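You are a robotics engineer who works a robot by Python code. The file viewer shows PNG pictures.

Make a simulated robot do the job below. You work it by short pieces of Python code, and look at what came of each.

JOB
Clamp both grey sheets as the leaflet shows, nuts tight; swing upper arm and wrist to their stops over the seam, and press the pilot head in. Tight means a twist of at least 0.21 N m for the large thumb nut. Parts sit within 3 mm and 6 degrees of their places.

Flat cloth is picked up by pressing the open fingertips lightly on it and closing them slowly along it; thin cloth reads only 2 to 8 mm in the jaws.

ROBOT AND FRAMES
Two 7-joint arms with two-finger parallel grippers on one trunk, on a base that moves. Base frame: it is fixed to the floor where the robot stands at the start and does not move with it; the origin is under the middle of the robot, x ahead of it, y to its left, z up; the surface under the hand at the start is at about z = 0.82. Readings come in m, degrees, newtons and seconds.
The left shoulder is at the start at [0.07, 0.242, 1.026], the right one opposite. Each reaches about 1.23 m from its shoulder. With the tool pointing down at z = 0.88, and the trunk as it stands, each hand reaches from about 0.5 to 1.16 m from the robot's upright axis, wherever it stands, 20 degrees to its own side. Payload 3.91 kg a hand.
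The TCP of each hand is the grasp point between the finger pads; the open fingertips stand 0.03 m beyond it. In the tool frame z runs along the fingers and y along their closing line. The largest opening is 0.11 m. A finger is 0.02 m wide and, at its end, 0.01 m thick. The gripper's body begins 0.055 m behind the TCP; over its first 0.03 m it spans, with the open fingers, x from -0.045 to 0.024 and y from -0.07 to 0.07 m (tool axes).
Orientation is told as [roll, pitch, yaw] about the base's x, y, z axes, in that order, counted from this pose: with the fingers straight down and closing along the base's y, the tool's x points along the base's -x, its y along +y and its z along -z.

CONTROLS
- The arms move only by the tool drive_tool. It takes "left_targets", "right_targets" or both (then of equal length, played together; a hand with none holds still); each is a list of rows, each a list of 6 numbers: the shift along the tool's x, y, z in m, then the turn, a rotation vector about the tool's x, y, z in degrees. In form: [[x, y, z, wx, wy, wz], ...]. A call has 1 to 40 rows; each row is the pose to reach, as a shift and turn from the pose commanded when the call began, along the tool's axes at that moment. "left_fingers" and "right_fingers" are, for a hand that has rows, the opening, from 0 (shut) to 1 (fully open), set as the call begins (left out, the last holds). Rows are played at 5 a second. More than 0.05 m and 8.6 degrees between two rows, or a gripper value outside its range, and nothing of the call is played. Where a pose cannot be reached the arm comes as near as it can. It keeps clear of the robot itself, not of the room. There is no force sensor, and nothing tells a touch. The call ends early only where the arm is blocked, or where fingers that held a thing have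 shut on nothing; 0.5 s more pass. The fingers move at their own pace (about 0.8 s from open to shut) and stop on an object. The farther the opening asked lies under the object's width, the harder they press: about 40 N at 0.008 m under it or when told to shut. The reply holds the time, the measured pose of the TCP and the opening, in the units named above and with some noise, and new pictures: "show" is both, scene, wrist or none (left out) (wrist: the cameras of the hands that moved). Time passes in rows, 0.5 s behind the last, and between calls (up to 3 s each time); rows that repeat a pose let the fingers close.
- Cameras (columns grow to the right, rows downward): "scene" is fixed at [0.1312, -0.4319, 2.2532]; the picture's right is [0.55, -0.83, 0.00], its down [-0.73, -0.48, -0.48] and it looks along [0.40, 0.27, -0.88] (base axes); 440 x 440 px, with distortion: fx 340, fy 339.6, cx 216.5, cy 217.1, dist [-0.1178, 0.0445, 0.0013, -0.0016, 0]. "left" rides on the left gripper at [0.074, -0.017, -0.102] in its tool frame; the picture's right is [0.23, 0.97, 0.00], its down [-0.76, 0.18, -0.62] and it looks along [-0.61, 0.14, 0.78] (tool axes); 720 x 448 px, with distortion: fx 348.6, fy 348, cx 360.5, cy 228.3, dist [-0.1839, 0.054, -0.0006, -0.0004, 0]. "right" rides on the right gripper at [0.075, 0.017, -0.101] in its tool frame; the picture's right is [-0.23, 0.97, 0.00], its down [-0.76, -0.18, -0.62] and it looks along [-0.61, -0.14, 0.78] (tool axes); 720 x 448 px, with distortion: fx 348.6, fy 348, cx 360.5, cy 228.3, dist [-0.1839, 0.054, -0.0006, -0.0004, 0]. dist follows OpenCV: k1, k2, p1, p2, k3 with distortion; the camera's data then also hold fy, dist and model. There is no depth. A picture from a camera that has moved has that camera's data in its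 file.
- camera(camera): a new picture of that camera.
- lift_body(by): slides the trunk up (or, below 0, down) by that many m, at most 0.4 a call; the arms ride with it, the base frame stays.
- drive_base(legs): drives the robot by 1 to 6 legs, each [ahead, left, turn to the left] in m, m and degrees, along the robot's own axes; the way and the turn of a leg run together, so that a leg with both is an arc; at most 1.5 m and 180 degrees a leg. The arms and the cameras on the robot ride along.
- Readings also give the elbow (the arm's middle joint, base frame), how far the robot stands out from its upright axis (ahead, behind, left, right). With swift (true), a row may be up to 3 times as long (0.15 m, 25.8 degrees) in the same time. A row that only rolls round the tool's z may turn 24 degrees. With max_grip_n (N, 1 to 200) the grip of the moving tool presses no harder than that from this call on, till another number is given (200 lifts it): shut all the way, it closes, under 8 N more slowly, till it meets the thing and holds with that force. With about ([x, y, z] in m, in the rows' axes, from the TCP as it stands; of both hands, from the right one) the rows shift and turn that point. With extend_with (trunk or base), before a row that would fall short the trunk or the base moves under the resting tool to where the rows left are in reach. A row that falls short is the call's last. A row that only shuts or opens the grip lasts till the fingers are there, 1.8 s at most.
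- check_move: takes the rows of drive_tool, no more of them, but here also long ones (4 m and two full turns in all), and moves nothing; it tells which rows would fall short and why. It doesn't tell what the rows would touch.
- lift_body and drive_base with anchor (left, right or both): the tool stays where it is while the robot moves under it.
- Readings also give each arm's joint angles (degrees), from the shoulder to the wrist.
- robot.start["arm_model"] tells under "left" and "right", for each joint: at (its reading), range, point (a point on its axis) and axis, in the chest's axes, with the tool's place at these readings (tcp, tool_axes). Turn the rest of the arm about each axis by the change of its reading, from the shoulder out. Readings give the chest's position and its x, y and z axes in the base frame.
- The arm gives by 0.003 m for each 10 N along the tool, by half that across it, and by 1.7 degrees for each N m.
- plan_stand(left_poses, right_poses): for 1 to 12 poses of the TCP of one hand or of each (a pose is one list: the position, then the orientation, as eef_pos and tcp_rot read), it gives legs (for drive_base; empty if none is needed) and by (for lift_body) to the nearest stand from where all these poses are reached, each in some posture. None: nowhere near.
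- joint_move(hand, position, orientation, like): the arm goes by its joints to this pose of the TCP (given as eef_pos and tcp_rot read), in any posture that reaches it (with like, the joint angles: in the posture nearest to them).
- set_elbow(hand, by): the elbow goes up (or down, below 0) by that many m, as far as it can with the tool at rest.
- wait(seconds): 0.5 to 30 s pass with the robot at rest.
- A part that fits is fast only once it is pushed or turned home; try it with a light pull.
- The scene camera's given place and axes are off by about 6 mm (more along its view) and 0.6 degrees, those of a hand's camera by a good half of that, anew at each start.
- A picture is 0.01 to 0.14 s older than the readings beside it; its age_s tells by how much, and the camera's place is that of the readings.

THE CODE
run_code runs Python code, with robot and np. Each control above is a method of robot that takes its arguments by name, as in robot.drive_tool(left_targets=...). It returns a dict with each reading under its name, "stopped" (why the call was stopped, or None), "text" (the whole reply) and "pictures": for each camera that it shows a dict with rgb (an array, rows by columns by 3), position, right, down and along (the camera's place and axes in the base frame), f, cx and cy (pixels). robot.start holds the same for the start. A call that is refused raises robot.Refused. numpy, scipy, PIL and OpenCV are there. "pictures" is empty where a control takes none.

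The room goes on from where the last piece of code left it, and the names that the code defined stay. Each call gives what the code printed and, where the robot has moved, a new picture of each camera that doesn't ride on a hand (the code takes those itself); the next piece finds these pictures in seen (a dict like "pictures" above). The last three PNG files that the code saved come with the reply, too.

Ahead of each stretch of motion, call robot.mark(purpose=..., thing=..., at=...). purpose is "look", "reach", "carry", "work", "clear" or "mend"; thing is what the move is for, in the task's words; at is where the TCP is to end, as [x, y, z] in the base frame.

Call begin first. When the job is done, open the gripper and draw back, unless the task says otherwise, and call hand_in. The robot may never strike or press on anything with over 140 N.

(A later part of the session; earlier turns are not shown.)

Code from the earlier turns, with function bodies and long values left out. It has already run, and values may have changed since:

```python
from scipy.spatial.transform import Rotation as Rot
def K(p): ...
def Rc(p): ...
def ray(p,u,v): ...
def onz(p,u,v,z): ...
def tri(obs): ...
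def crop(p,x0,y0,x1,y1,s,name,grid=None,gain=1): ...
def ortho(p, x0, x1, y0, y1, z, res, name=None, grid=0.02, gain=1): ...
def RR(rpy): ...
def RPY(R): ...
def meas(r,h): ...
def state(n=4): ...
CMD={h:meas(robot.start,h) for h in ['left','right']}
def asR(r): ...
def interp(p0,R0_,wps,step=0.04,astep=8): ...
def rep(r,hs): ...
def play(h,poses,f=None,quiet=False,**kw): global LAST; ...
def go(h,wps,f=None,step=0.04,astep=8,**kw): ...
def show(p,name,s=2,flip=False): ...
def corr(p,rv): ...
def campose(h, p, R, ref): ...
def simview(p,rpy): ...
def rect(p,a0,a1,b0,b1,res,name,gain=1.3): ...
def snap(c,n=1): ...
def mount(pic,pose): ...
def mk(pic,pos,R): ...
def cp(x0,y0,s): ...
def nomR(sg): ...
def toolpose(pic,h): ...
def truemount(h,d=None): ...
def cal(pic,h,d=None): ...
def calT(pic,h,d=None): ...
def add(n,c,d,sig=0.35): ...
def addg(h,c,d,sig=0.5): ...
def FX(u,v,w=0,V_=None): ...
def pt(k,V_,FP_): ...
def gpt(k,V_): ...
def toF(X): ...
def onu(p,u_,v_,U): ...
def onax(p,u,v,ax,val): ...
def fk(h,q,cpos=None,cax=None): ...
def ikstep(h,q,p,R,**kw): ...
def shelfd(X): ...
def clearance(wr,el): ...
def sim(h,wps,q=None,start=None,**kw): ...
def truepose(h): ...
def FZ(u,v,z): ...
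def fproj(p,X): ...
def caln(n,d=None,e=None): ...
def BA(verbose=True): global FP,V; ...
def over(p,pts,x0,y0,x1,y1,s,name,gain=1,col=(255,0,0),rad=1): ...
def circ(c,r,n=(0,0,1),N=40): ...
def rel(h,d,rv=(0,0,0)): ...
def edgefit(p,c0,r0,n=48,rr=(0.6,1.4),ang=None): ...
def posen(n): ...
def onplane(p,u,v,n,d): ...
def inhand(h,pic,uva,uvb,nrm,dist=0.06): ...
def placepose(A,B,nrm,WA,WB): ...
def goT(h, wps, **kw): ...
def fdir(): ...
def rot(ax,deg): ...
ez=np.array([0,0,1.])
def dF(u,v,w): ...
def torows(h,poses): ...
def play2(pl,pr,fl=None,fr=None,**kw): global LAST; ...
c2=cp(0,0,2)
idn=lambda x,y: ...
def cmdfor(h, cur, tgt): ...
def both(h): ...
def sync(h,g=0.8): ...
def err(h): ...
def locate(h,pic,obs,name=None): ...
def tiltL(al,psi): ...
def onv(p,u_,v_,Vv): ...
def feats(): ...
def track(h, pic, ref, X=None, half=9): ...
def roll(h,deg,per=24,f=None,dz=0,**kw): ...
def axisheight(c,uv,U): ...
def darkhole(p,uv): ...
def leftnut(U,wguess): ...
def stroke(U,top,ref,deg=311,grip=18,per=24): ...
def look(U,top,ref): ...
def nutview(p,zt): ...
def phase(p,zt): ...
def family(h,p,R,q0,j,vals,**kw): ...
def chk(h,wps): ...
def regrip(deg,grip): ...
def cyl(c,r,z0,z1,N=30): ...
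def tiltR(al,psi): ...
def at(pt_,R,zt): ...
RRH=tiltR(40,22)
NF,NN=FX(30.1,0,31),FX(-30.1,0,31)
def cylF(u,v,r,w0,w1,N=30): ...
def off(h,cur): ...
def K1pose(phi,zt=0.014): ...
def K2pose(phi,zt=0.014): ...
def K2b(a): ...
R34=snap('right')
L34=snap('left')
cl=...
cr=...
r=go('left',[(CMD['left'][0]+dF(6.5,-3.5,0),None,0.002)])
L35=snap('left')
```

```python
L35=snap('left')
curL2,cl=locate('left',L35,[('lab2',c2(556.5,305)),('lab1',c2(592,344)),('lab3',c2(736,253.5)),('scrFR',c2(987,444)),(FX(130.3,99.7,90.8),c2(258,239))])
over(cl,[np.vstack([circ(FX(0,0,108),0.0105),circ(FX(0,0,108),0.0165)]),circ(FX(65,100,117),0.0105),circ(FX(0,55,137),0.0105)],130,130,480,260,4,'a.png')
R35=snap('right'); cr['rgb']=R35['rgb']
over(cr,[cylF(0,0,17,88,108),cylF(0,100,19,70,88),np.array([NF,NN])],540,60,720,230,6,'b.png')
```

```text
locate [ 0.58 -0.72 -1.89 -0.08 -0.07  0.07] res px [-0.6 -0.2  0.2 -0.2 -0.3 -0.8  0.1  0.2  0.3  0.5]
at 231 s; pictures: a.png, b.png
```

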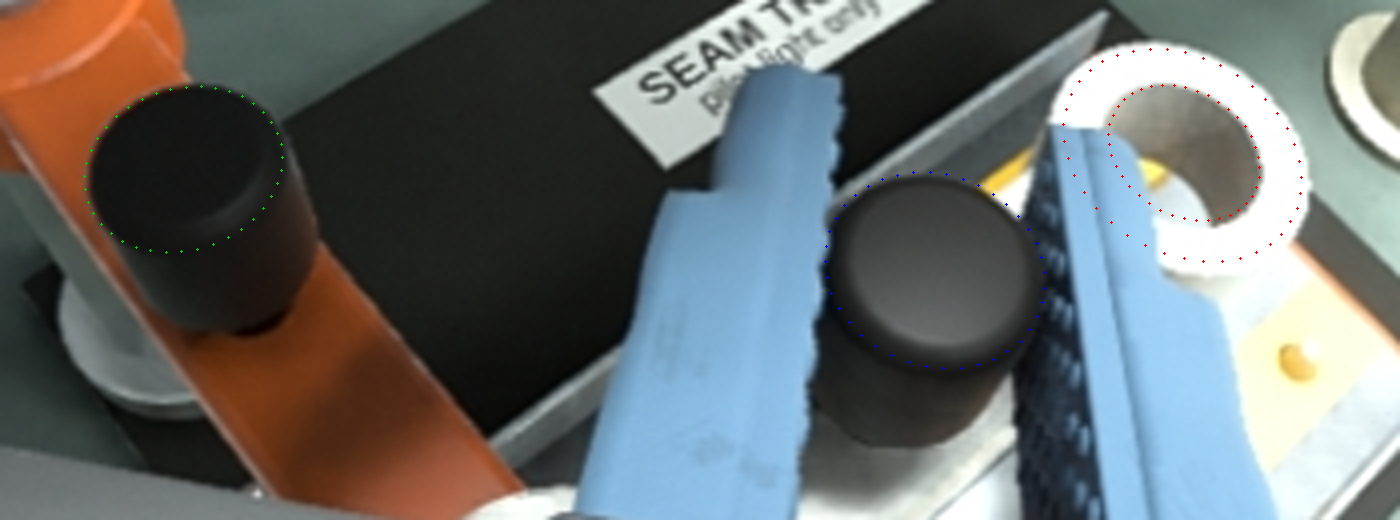

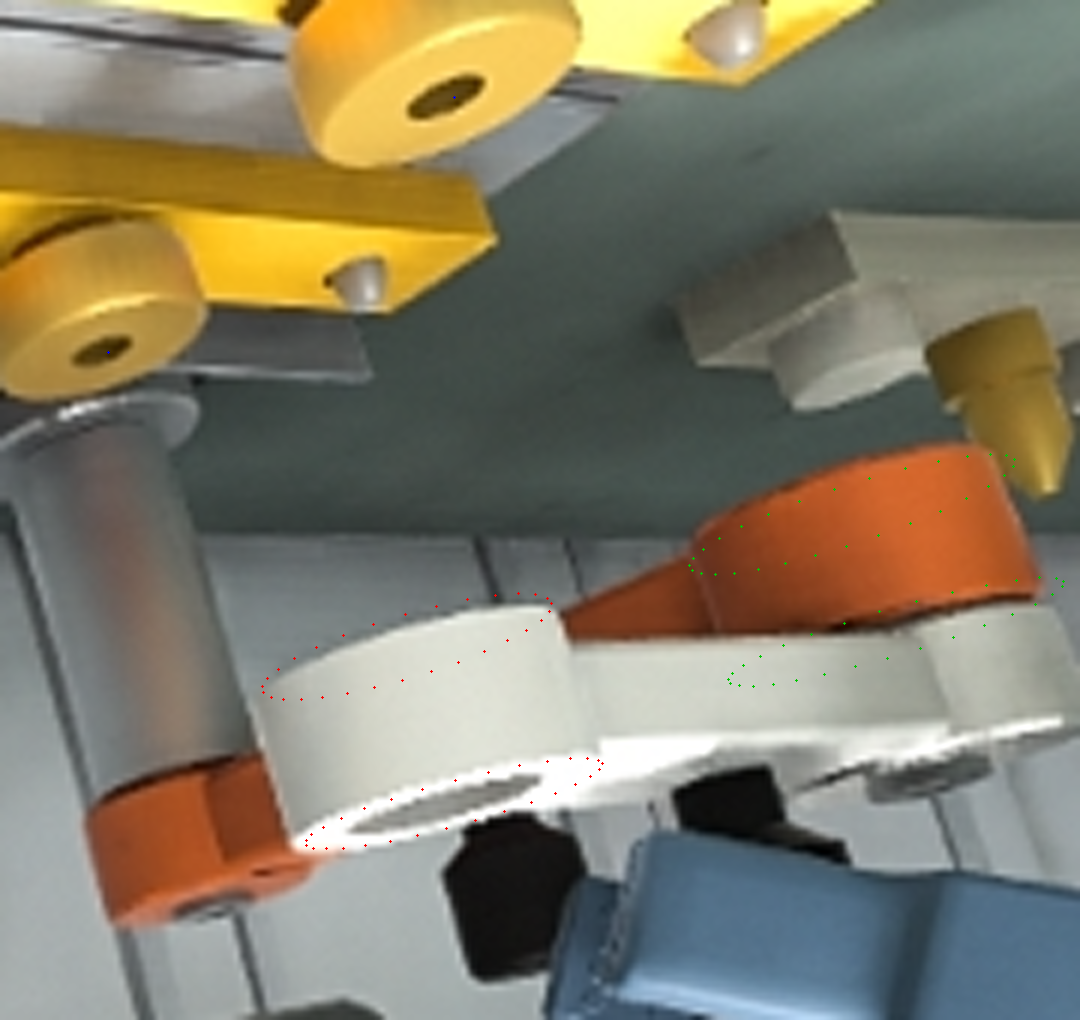

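```python
robot.mark(purpose='clear',thing='wrist',at=FX(-72,150,150).tolist())
r=go('left',[(CMD['left'][0]+dF(-4,-2.5,1),None)],f=0.044)
R36=snap('right'); curR,cr=track('right',R36,cr,[NF,NN,FX(-30.1,-60,17),FX(-30.1,60,17),FX(30.1,-60,17),FX(30.1,60,17)])
def capfit(c,uvs,r=0.016):
    # vertical cylinder from silhouette points (left side first sign +1)
    A_=[];b=[]
    for cc,uv,sg in uvs:
        d=ray(cc,*uv)[:2]; d/=np.linalg.norm(d); n=np.array([-d[1],d[0]]); A_.append(n); b.append(n@cc['position'][:2]+sg*r)
    x,res,_,_=np.linalg.lstsq(np.array(A_),np.array(b),rcond=None); return x,(np.array(A_)@x-b)*1000
def bluemask(p):
    a=p['rgb'].astype(float); return (a[...,2]>a[...,1]*1.35)&(a[...,2]>a[...,0]*1.8)&(a[...,2]>45)
m=bluemask(R36); row=115; xs=np.where(m[row,300:400])[0]+300; print(xs[0],xs[-1])
x,res=capfit(None,[(cr,(xs[0]-.5,row),1),(cr,(xs[-1]+.5,row),-1),(cl,c2(1016,198),-1),(cl,c2(1076,235),1)]); print(x,res,toF([*x,0.9]))
assert np.linalg.norm(toF([*x,0.9])[:2]-[-1,-184])<3
CAP=np.array([*x,FX(0,0,57)[2]]); dpR,dRR=off('right',curR)
robot.mark(purpose='reach',thing='pilot head',at=at(CAP,RRH,0.02)[0].tolist())
pl=interp(*CMD['left'],[(CMD['left'][0]+dF(-27,31,8),None,0.014),(FX(-72,150,150),tiltL(79,16),0.02)])
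pr=interp(*CMD['right'],[(at(CAP,RRH,0.04)[0]+dpR,RRH@dRR,0.012),(at(CAP,RRH,0.02)[0]+dpR,RRH@dRR,0.007)])
r=play2(pl,pr); err('left'); err('right')
L36=snap('left'); show(L36,'a.png'); R37=snap('right'); show(R37,'b.png')
```

```text
left t 232.6 pos [ 0.6574 -0.0116  0.9849] rot [0.3, 63.8, 135.9] w 0.0443 err mm [ 1.1 -0.6  1.6] deg [-0.1  0.1  0. ] 
   q [130.5, 42.8, -111.7, 129.9, -124.4, 35.1, 73.0] elbow [0.3978, 0.583, 1.1596] chest [0.0053, -0.0016, 0.8972]
locate [ 0.79 -0.21 -0.35 -0.    0.01 -0.11] res px [-0.1 -0.  -0.1  0.2  0.3 -0.1 -0.  -0.1 -0.2  0.1]
324 377
[ 0.6813 -0.2567] [-0.9144  0.9948 -0.4001  0.5746] [  -0.5296 -186.1207   52.1395]
left t 235.2 pos [0.579  0.0694 0.9986] rot [-0.5, 78.8, 110.7] w 0.0443 err mm [ 0.3 -1.9  0.7] deg [ 0.2 -0.  -0.2] 
   q [142.3, 57.4, -129.0, 136.3, -117.3, -2.3, 50.1] elbow [0.2816, 0.6819, 1.1326] chest [0.0057, -0.0002, 0.8973]
right t 235.2 pos [ 0.671  -0.2613  0.9218] rot [0.0, -39.9, 27.6] w 0.055 err mm [1.  1.  0.3] deg [-0.1  0.1 -0. ] 
   q [-46.3, 114.1, 62.4, 128.3, -92.3, 56.3, -142.5] elbow [0.2588, -0.7224, 1.0583] chest [0.0057, -0.0002, 0.8973]
err left [-1.   -1.22  0.86] [ 0.17  0.07 -0.17] F [-73.1 148.9 150.9] z 0.9987
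err right [ 0.34  0.38 -0.14] [-0.14  0.1  -0.06] F [ -12.  -190.3   73.5] z 0.9213
at 235 s; pictures: scene, a.png, b.png
```

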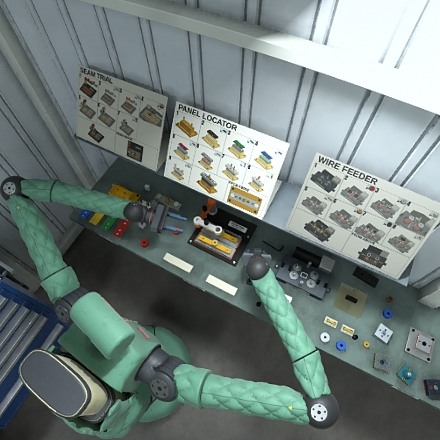

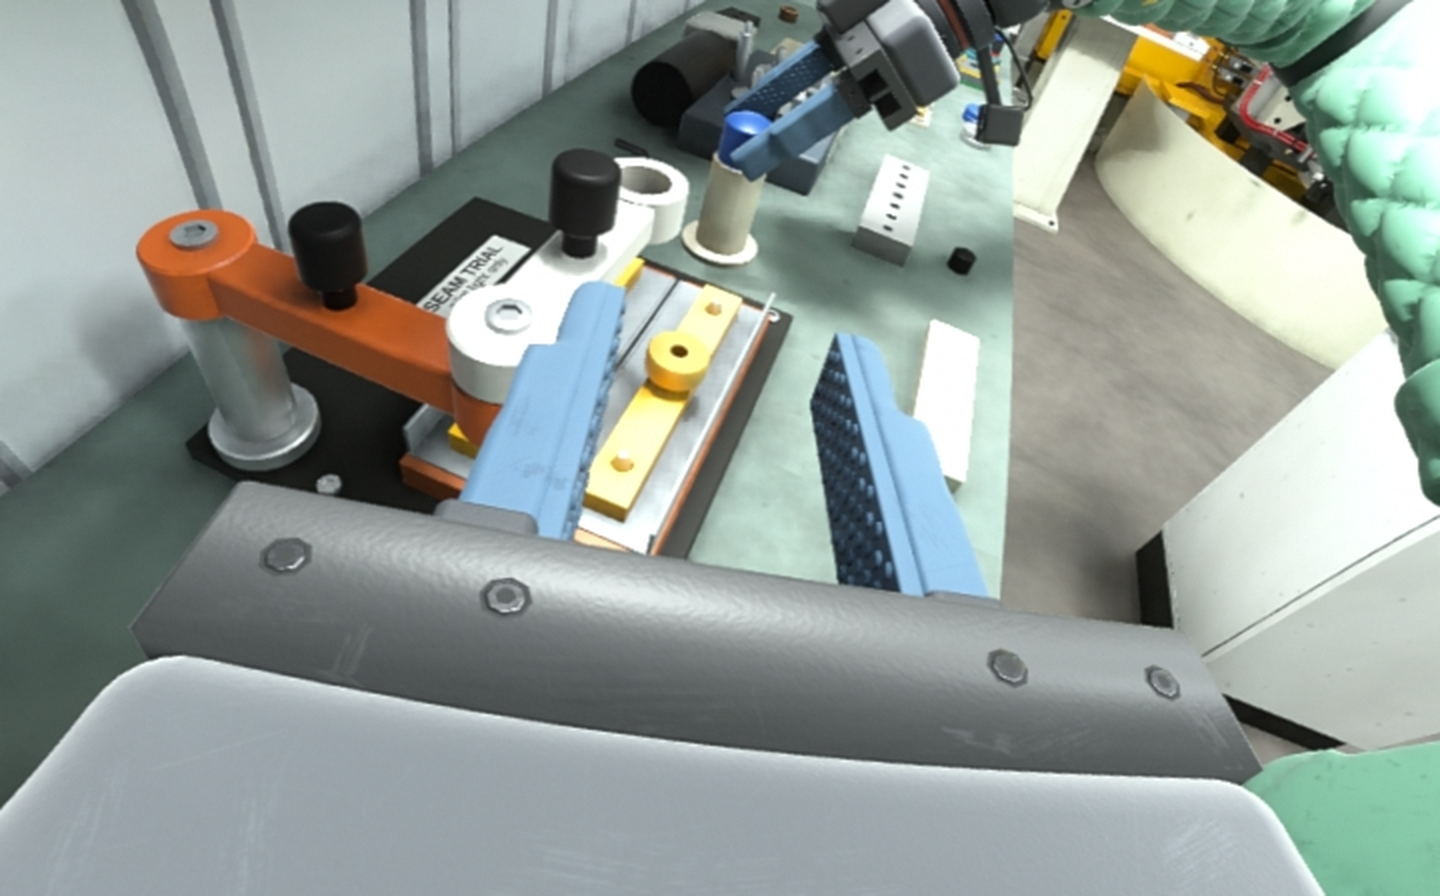

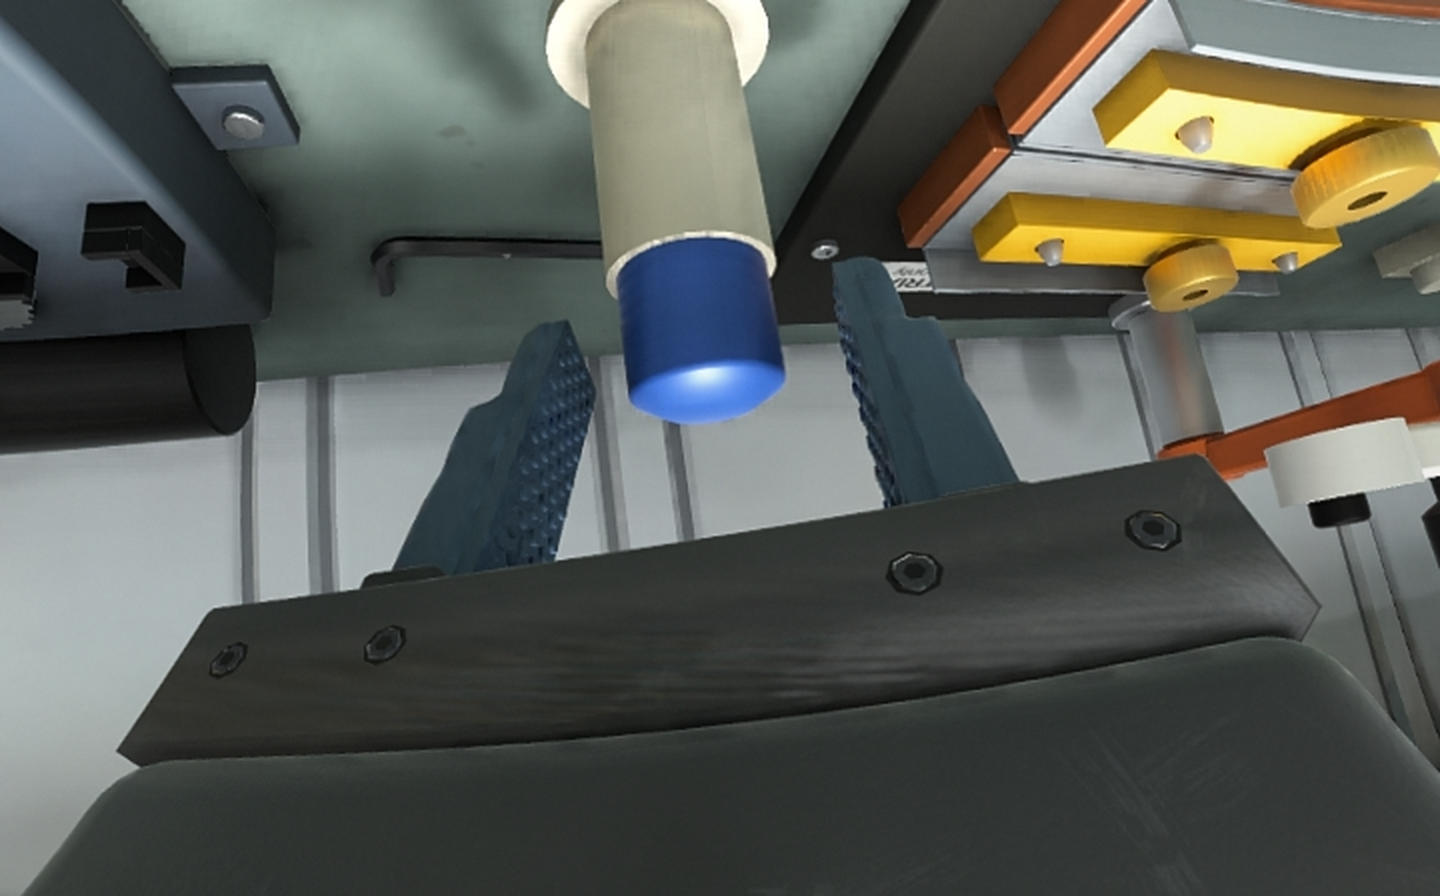

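```python
R37=snap('right'); T=calT(R37,'right'); up=both('right')[1].T@ez
def sil(T,uv,P0,ax):
    d=ray(T,*uv); n=np.cross(d,ax); n/=np.linalg.norm(n); return (T['position']-P0)@n
crop(R37,280,100,430,220,8,'a.png',10)
P0=np.array([0,0,0.02])
print([sil(T,c2(*xy),P0,up)*1000 for xy in [(620,310),(627,385),(771,290),(783,360),(601,240),(765,215)]])
over(T,[np.vstack([circ(P0+up*h,0.0152,up,60) for h in (-0.0175,0.01)]),circ(P0-up*0.0175,0.0175,up,60)],280,100,430,220,8,'a.png')
```

```text
[np.float64(16.326243894830142), np.float64(16.58050035486928), np.float64(-15.320814552606333), np.float64(-15.261129445839407), np.float64(18.779722109789937), np.float64(-16.901552743293088)]
at 235 s; pictures: a.png
```

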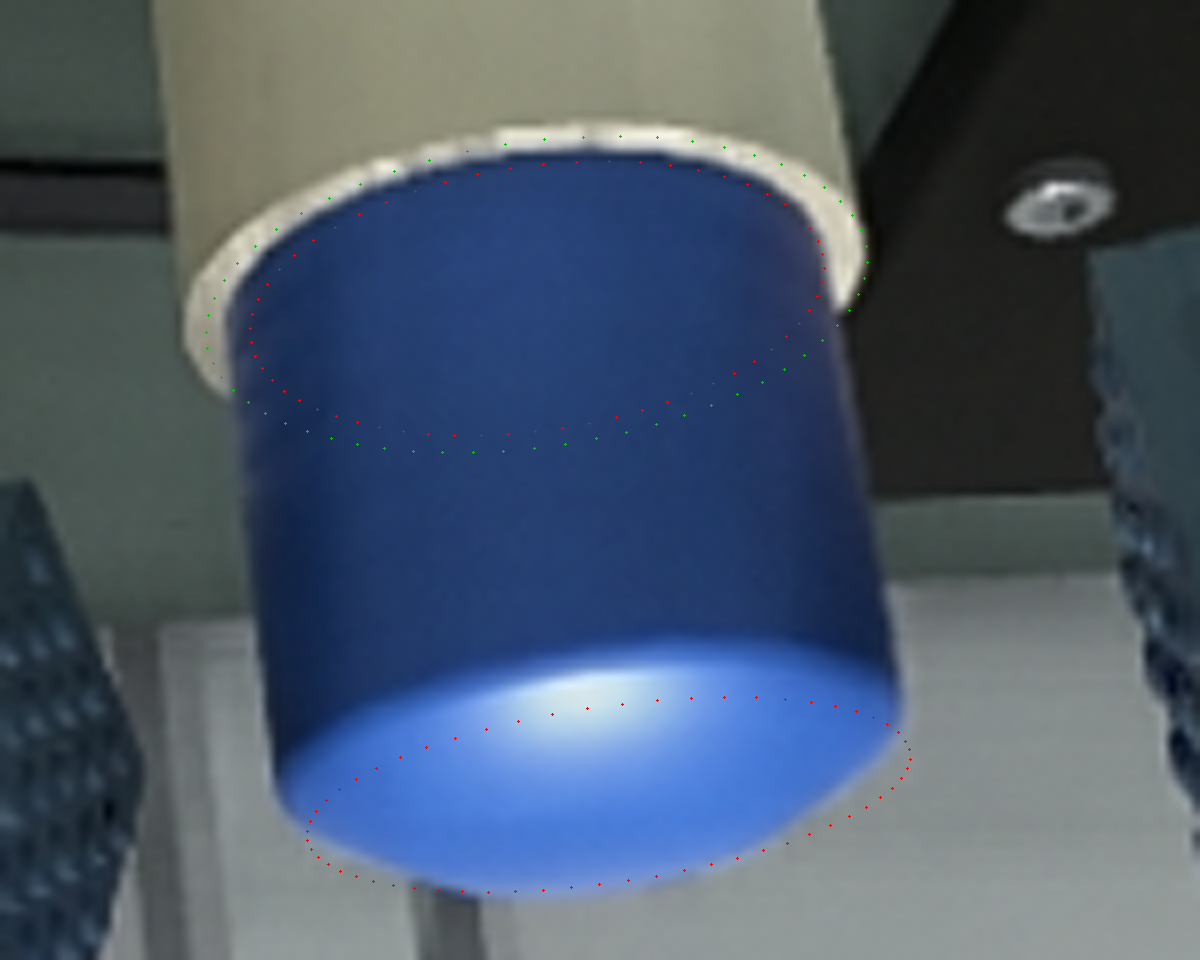

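```python
r=go('right',[rel('right',[0,-0.0006,0])],f=0,max_grip_n=55); err('right')
assert 0.028<r['right_width']<0.034
R38=snap('right'); UP=both('right')[1].T@ez
robot.mark(purpose='carry',thing='pilot head',at=at(FX(0,0,125.5),RRH,0.02)[0].tolist())
p=CMD['right'][0]
r=go('right',[(p+[0,0,0.012],None,0.004),(p+[0,0,0.04],None,0.008),(p+[0,0,0.085],None,0.015)]); err('right')
L39=snap('left'); R39=snap('right'); show(R39,'b.png'); show(L39,'a.png')
```

```text
right t 236.4 pos [ 0.6693 -0.2629  0.9207] rot [0.2, -40.3, 27.5] w 0.0308 err mm [-0.9 -0.1 -0.8] deg [ 0.2 -0.2 -0. ] 
   q [-46.3, 113.8, 62.3, 128.4, -92.3, 56.0, -142.5] elbow [0.2609, -0.724, 1.0542] chest [0.0058, -0.0003, 0.8973]
err right [-0.89 -0.27 -0.78] [ 0.22 -0.15 -0.04] F [ -13.1 -191.4   72.8] z 0.9207
right t 239.0 pos [ 0.6708 -0.261   1.0075] rot [0.2, -40.3, 27.5] w 0.0308 err mm [0.6 1.8 1. ] deg [ 0.2 -0.2 -0. ] 
   q [-41.3, 116.0, 65.8, 123.9, -83.3, 60.9, -146.3] elbow [0.259, -0.7132, 1.0873] chest [0.0058, -0.0002, 0.897]
err right [0.49 1.52 0.13] [ 0.21 -0.11 -0.04] F [ -11.5 -189.7  158.7] z 1.0066
at 239 s; pictures: scene, b.png, a.png
```

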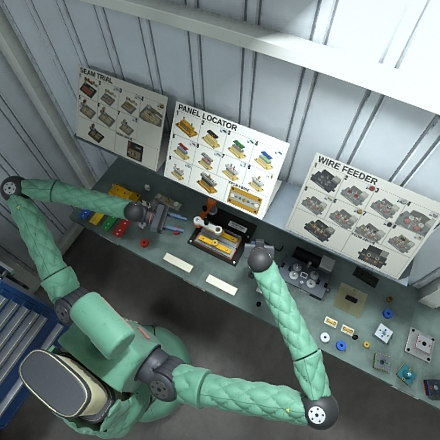

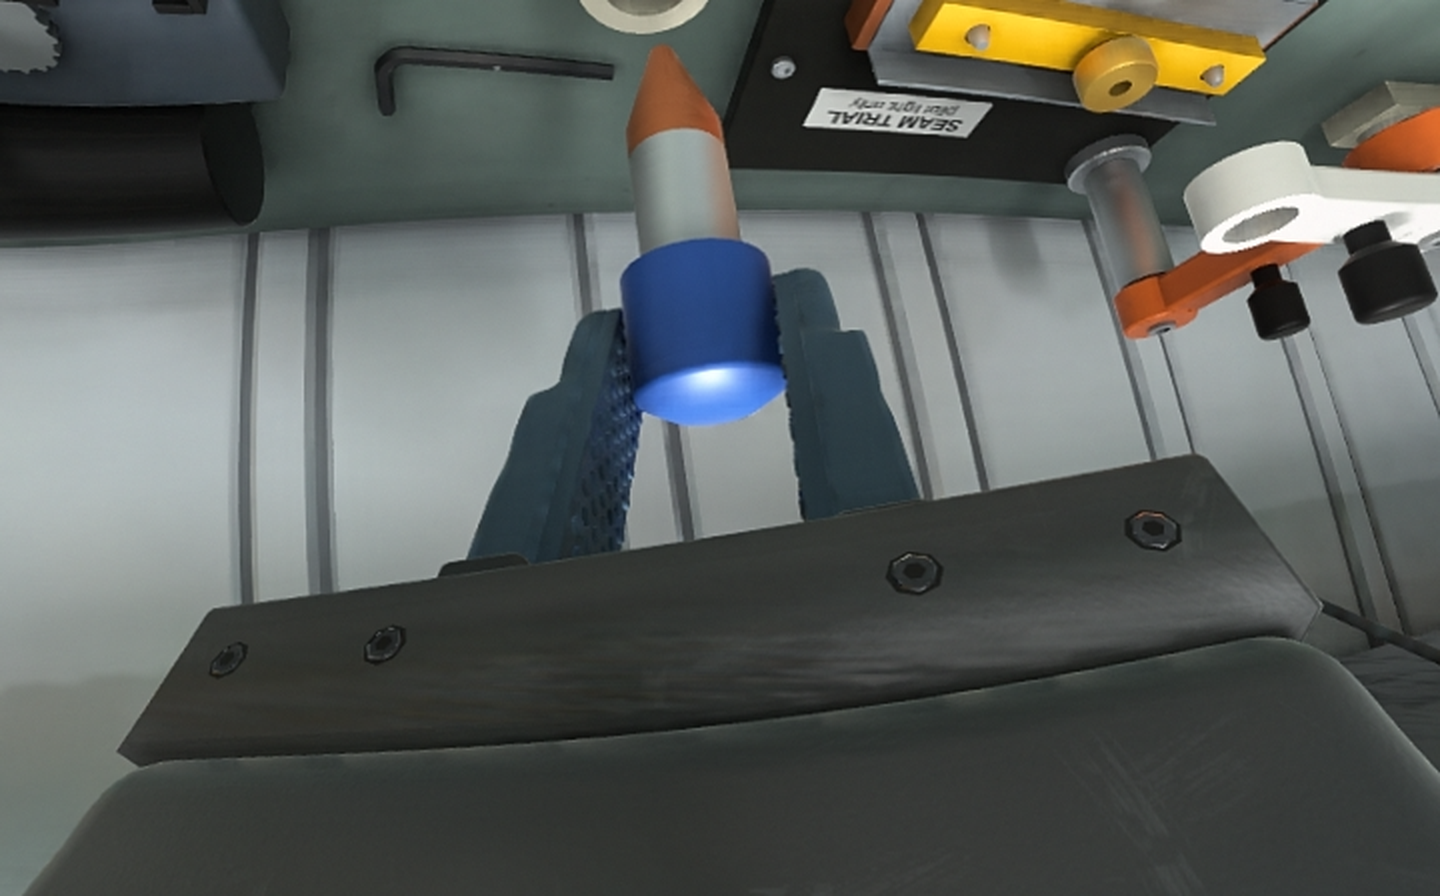

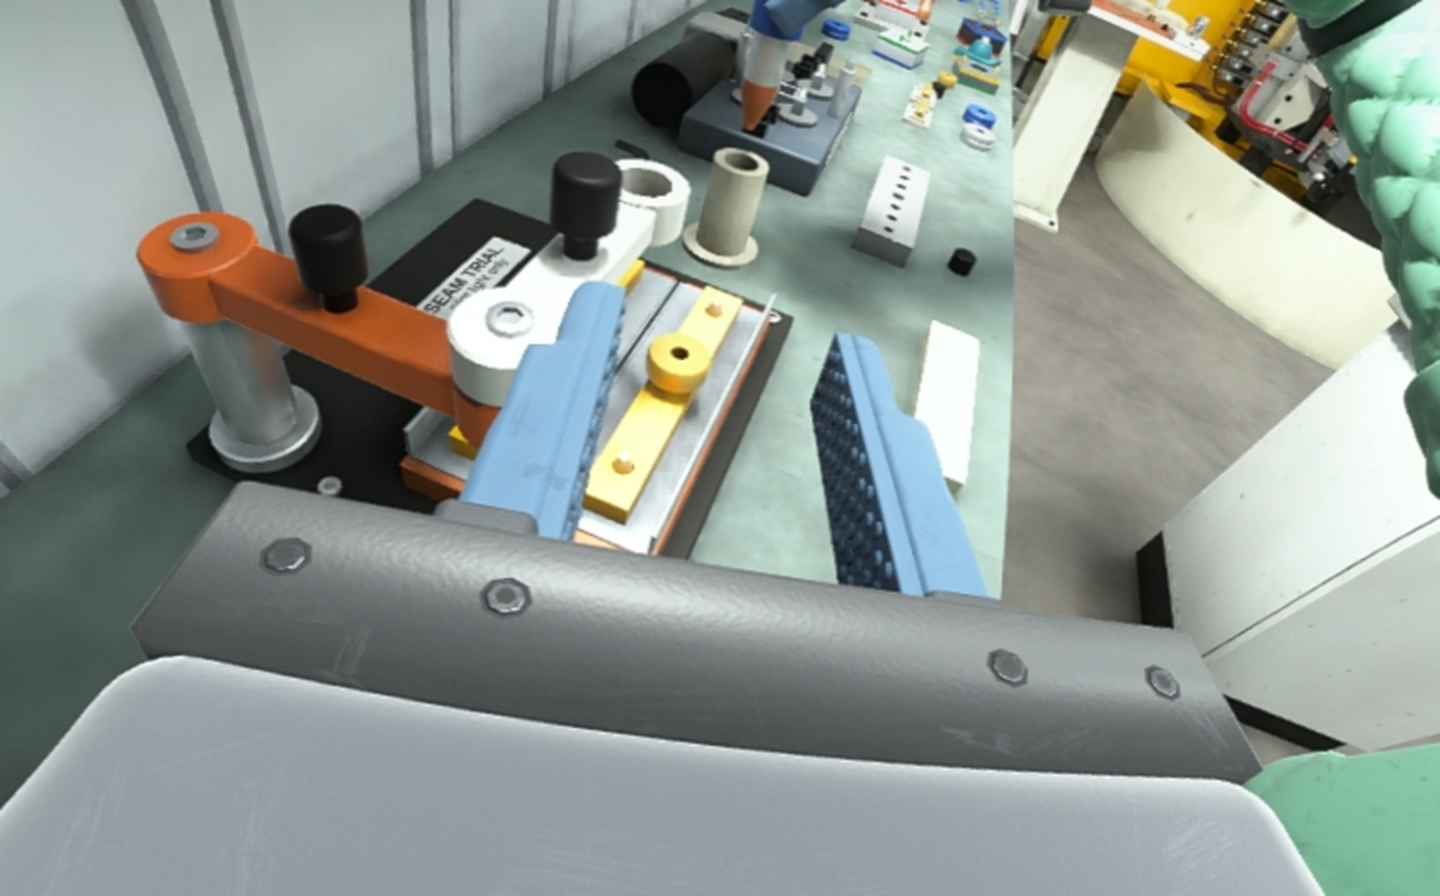

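```python
L39=snap('left'); R39=snap('right')
curL3,cl=locate('left',L39,[(NN,c2(680,353)),('lab3',c2(531,248)),('scrBL',c2(330,486)),(FX(130.3,99.7,90.8),c2(193,233)),(FX(0.2,100,110.8),c2(511,316))])
curR,cr=locate('right',R39,[(NF,c2(1120,89)),('lab3',c2(821,87)),('lab1',c2(993,102)),('lab2',c2(971,137.5)),(('t',1,-1),c2(979,46)),(('t',1,1),c2(1217,84))])
X,e=tri([(cl,*c2(747,131)),(cr,*c2(662,48))]); tipT=curR[1].T@(X-curR[0]); d=tipT-P0; print(toF(X),e,tipT*1000,d@UP*1000,(d-UP*(d@UP))*1000)
Xs,e=tri([(cl,*c2(647,181)),(cr,*c2(1261,225))]); print('socket',toF(Xs),e)
LT=-d@UP
Rg=RRH@np.eye(3); Rg=Rot.align_vectors([ez],[RRH@UP])[0].as_matrix()@RRH; Rg=rot(ez,-8)@Rg
dpR,dRR=off('right',curR)
def headpose(u,v,wtip): return FX(u,v,wtip+LT*1000)-Rg@P0+dpR,Rg@dRR
wr=[headpose(-8,-150,112)+(0.022,),headpose(-6,-60,122)+(0.03,),headpose(0,-10,119)+(0.018,),headpose(0,0,113)+(0.006,)]
ck=chk('right',wr+[headpose(0,0,45)]); _=sim('right',[w[:2] for w in wr])
assert ck['text'].startswith('every') and 0.06<LT<0.09
r=go('right',wr); err('right')
L40=snap('left'); R40=snap('right'); show(R40,'b.png'); show(L40,'a.png')
```

```text
locate [ 0.41 -0.36 -0.64  0.02  0.14 -0.05] res px [ 0.4  0.   0.1  0.1 -0.5 -0.1  0.4  1.2 -0.3 -0.4]
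locate [-0.42  0.58  0.55 -0.01 -0.05  0.  ] res px [-0.1 -0.1 -0.2  0.8  0.5  0.7 -2.1 -0.1  1.5 -0.2 -0.  -0.2]
[   1.5869 -183.303    61.5596] [np.float64(0.00012891527639718114), np.float64(0.00012891527639693147)] [52.0099 -0.0453 84.0373] -82.47872044360123 [-1.3205  0.2491  1.1205]
socket [ -0.8173  -0.0109 108.3417] [np.float64(0.00021885681782003722), np.float64(0.00021885681782015786)]
every row is in reach
[ 0.658 -0.228  1.057] [  0. -40.  19.] q [ -38.  121.   67.  123.  -84.   65. -134.] el [ 0.27 -0.68  1.14] clr 84 err 0.0000
[ 0.652 -0.138  1.067] [  0. -40.  19.] q [ -38.  131.   69.  122.  -84.   64. -125.] el [ 0.31 -0.63  1.19] clr 104 err 0.0000
[ 0.653 -0.088  1.064] [  0. -40.  19.] q [ -39.  136.   69.  121.  -85.   63. -120.] el [ 0.34 -0.59  1.21] clr 99 err 0.0000
[ 0.652 -0.078  1.058] [  0. -40.  19.] q [ -39.  137.   69.  122.  -85.   63. -119.] el [ 0.34 -0.58  1.22] clr 96 err 0.0001
right t 242.4 pos [ 0.653  -0.0779  1.0577] rot [-0.1, -39.8, 19.3] w 0.0308 err mm [ 0.8 -0.1 -0.2] deg [-0.3  0.2 -0.2] 
   q [-38.6, 137.4, 69.8, 122.2, -85.1, 63.3, -118.4] elbow [0.3421, -0.5809, 1.221] chest [0.0061, 0.001, 0.897]
err right [ 0.61 -0.27 -0.83] [-0.17  0.15 -0.12] F [-12.2  -5.6 209.2] z 1.0571
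at 242 s; pictures: scene, b.png, a.png
```

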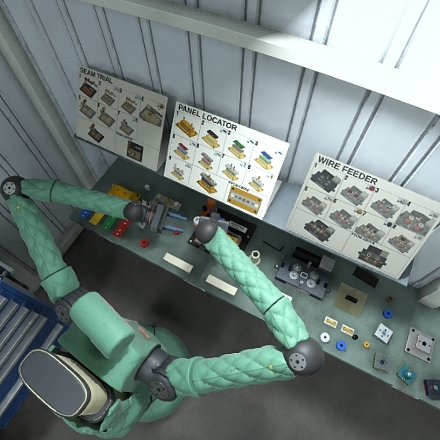

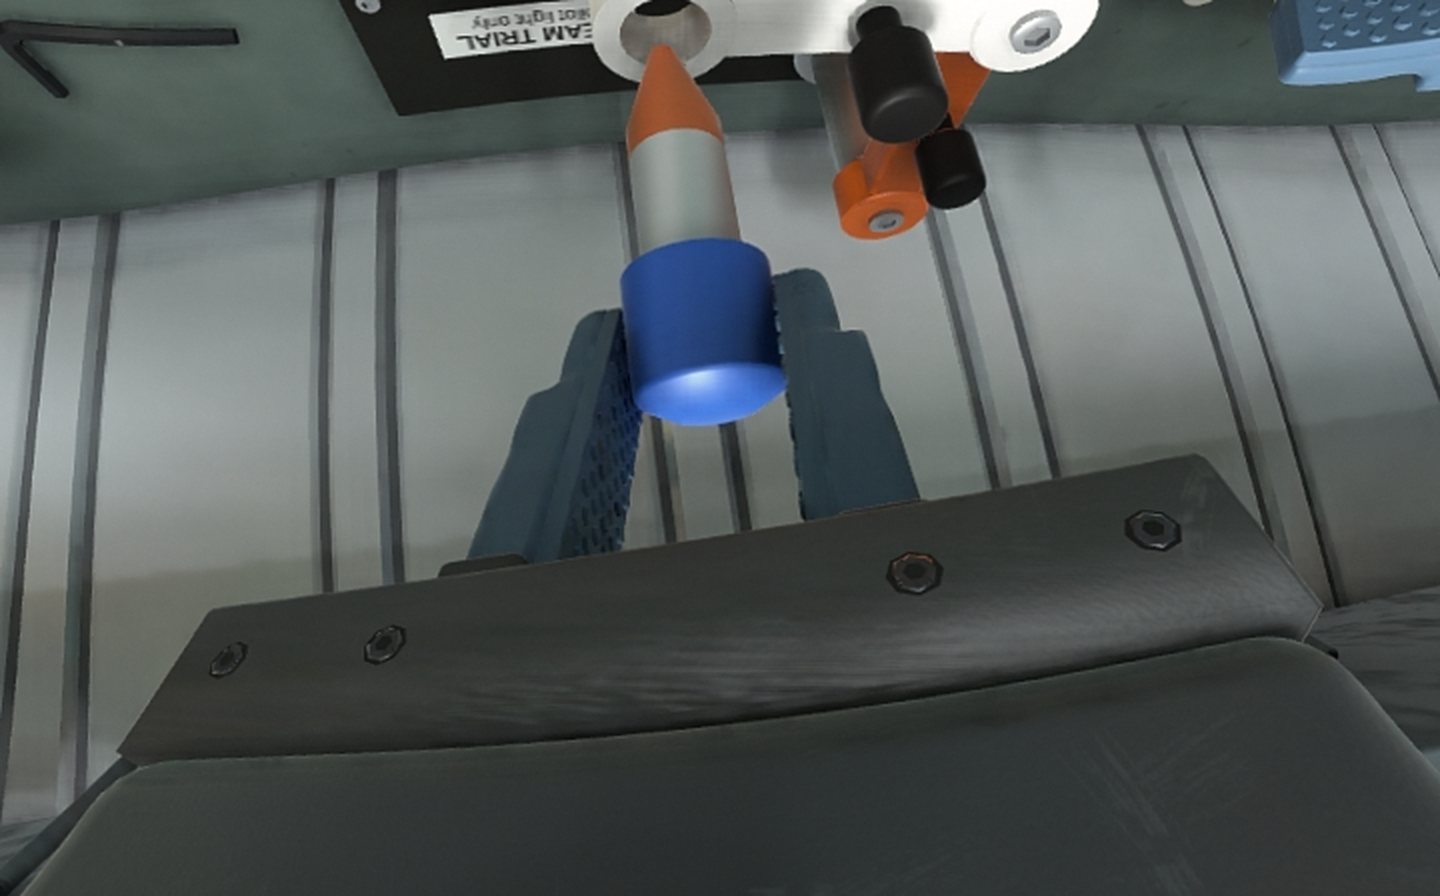

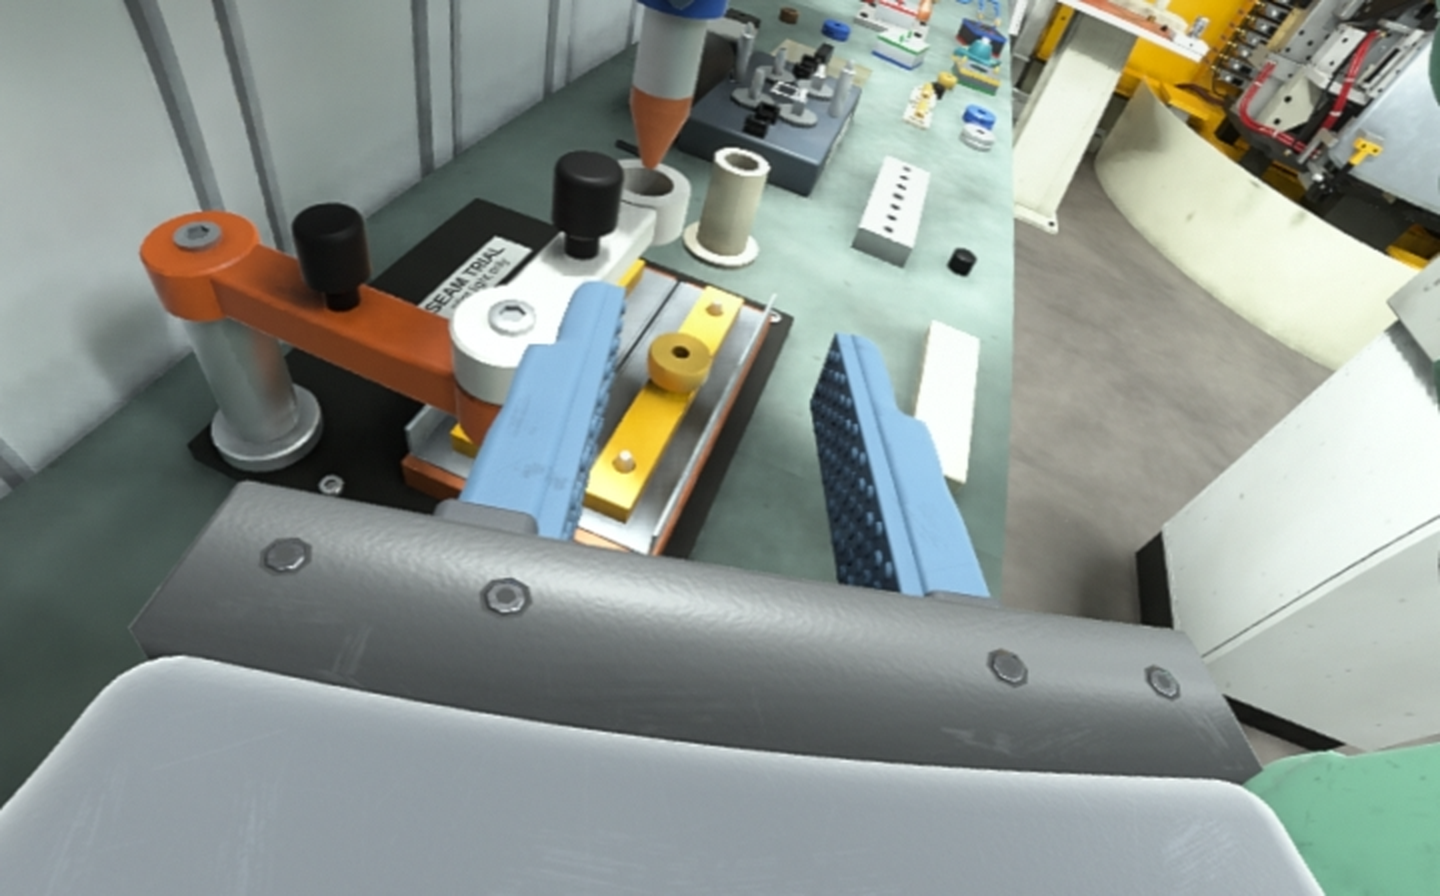

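```python
import inspect
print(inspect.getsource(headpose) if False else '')
L41=snap('left'); R41=snap('right')
show(L41,'a.png'); show(R41,'b.png')
err('right')
print(CMD['right'][0], RPY(CMD['right'][1]))
print(headpose(0,0,113))
print(P0,UP,LT)
```

```text
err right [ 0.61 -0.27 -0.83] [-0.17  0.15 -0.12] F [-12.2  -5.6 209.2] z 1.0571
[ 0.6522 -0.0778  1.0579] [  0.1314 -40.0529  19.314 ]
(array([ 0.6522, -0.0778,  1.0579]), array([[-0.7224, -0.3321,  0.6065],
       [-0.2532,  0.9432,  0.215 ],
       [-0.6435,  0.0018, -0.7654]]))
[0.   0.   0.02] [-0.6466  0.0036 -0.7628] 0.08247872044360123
at 242 s; pictures: a.png, b.png
```

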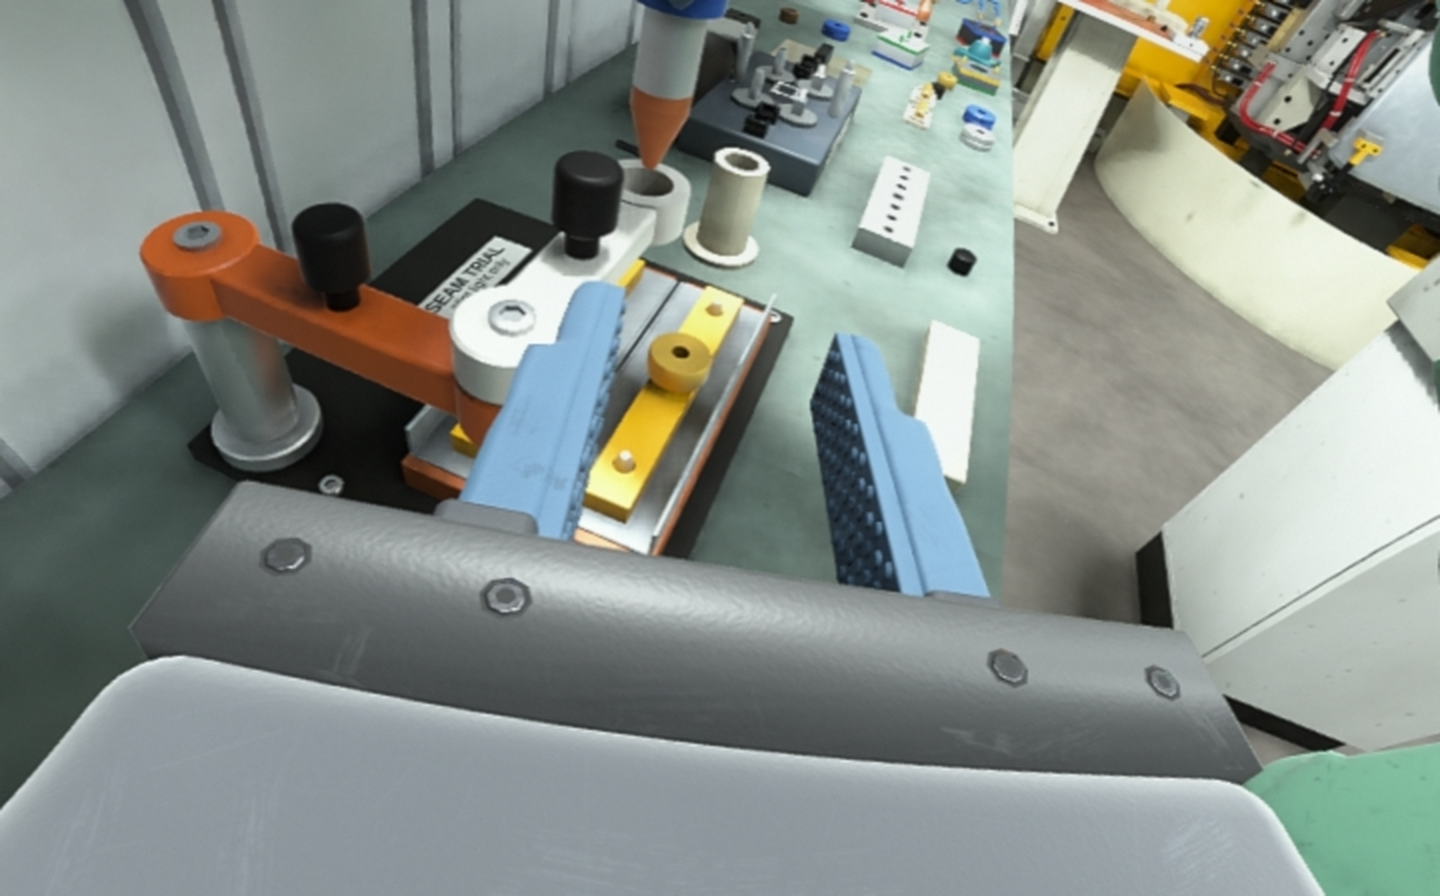

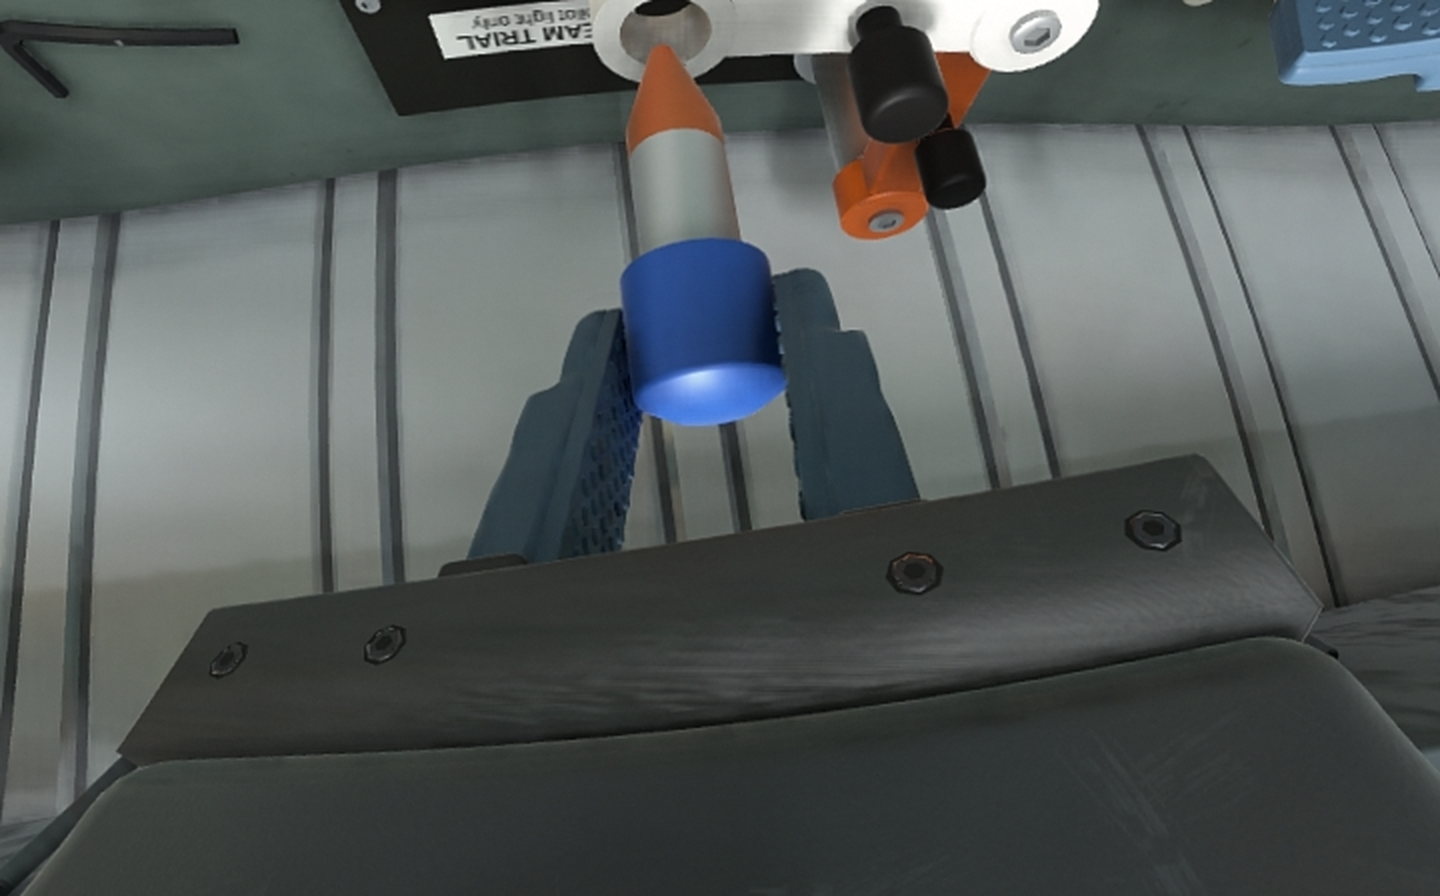

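```python
from PIL import Image
def zoom(pic,x0,y0,x1,y1,s,name):
    im=Image.fromarray(pic['rgb'].astype(np.uint8)).crop((x0,y0,x1,y1)).resize(((x1-x0)*s,(y1-y0)*s),Image.BICUBIC); im.save(name)
zoom(L41,280,0,390,130,8,'a.png'); zoom(R41,280,0,410,140,7,'b.png')
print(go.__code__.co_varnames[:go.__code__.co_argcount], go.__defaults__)
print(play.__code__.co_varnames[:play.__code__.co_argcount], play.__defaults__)
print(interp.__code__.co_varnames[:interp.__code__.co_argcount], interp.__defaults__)
```

```text
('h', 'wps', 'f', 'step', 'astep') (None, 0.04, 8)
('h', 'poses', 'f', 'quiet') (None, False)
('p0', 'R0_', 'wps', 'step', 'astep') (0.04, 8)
at 242 s; pictures: a.png, b.png
```

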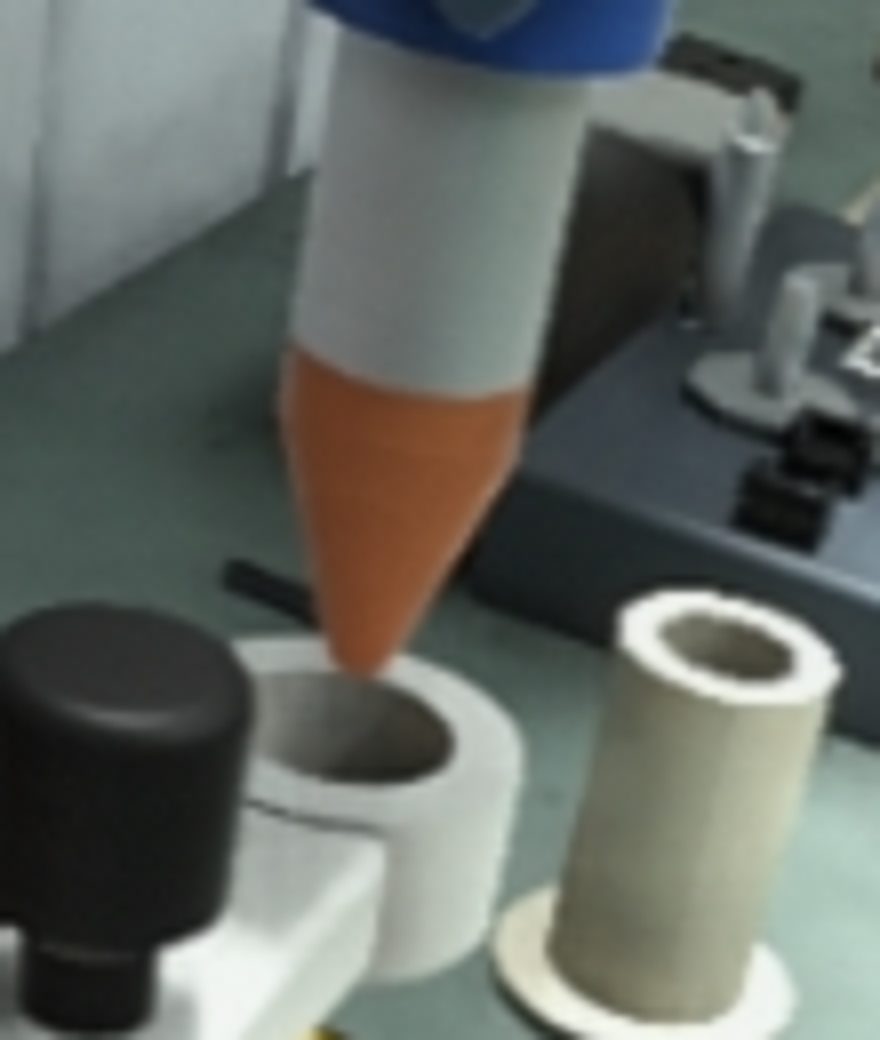

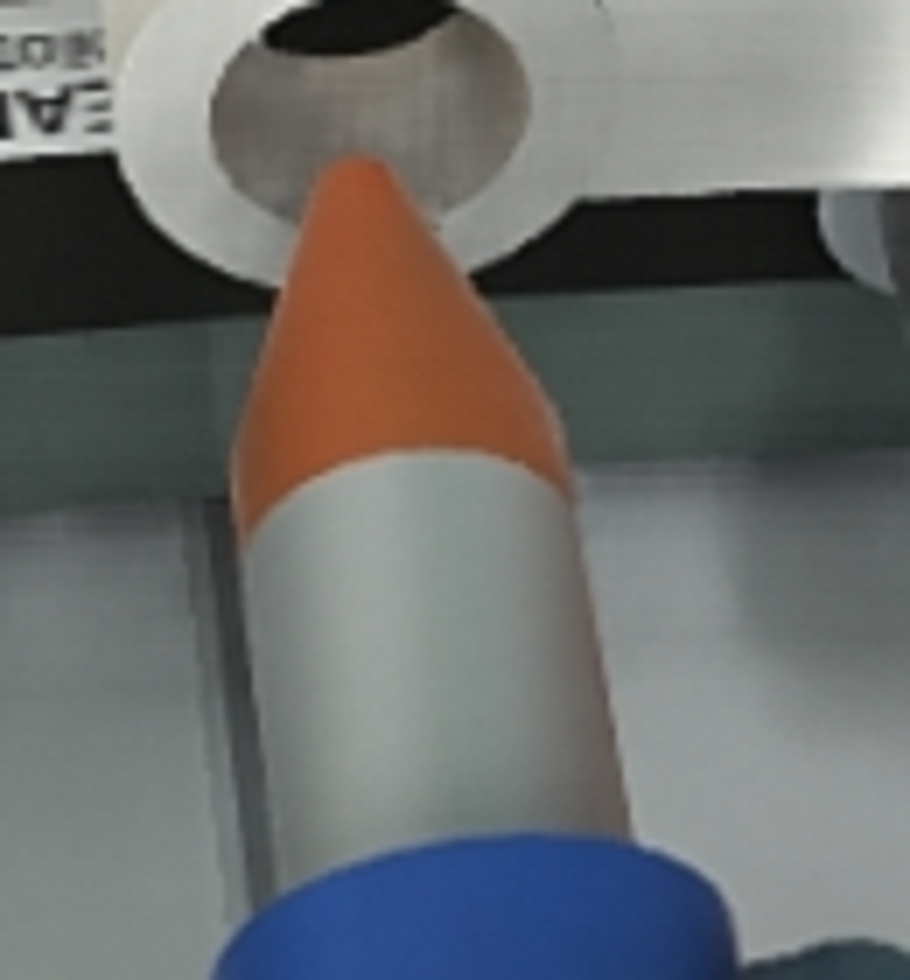

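```python
pe,Re=headpose(0,1.3,45)
robot.mark(purpose='carry',thing='pilot head',at=[float(x) for x in pe])
a=headpose(0,1.3,105); b=headpose(0,1.3,78); c=headpose(0,1.3,52)
r=go('right',[(a[0],a[1],0.008),(b[0],b[1],0.007),(c[0],c[1],0.007),(pe,Re,0.0035)])
err('right')
L42=snap('left'); R42=snap('right')
show(L42,'a.png'); show(R42,'b.png'); zoom(L42,270,20,390,150,8,'c.png')
```

```text
right t 245.2 pos [ 0.6518 -0.0755  0.9918] rot [0.1, -40.2, 19.4] w 0.0308 err mm [-0.3  1.   1.9] deg [ 0.  -0.1  0.1] 
   q [-41.7, 137.1, 66.9, 126.7, -92.8, 60.1, -112.6] elbow [0.3598, -0.5857, 1.2023] chest [0.0051, 0.0016, 0.8973]
err right [-0.78 -0.1   1.25] [ 0.07 -0.12  0.05] F [-13.6  -4.  143.3] z 0.9912
at 245 s; pictures: scene, a.png, b.png, c.png
```

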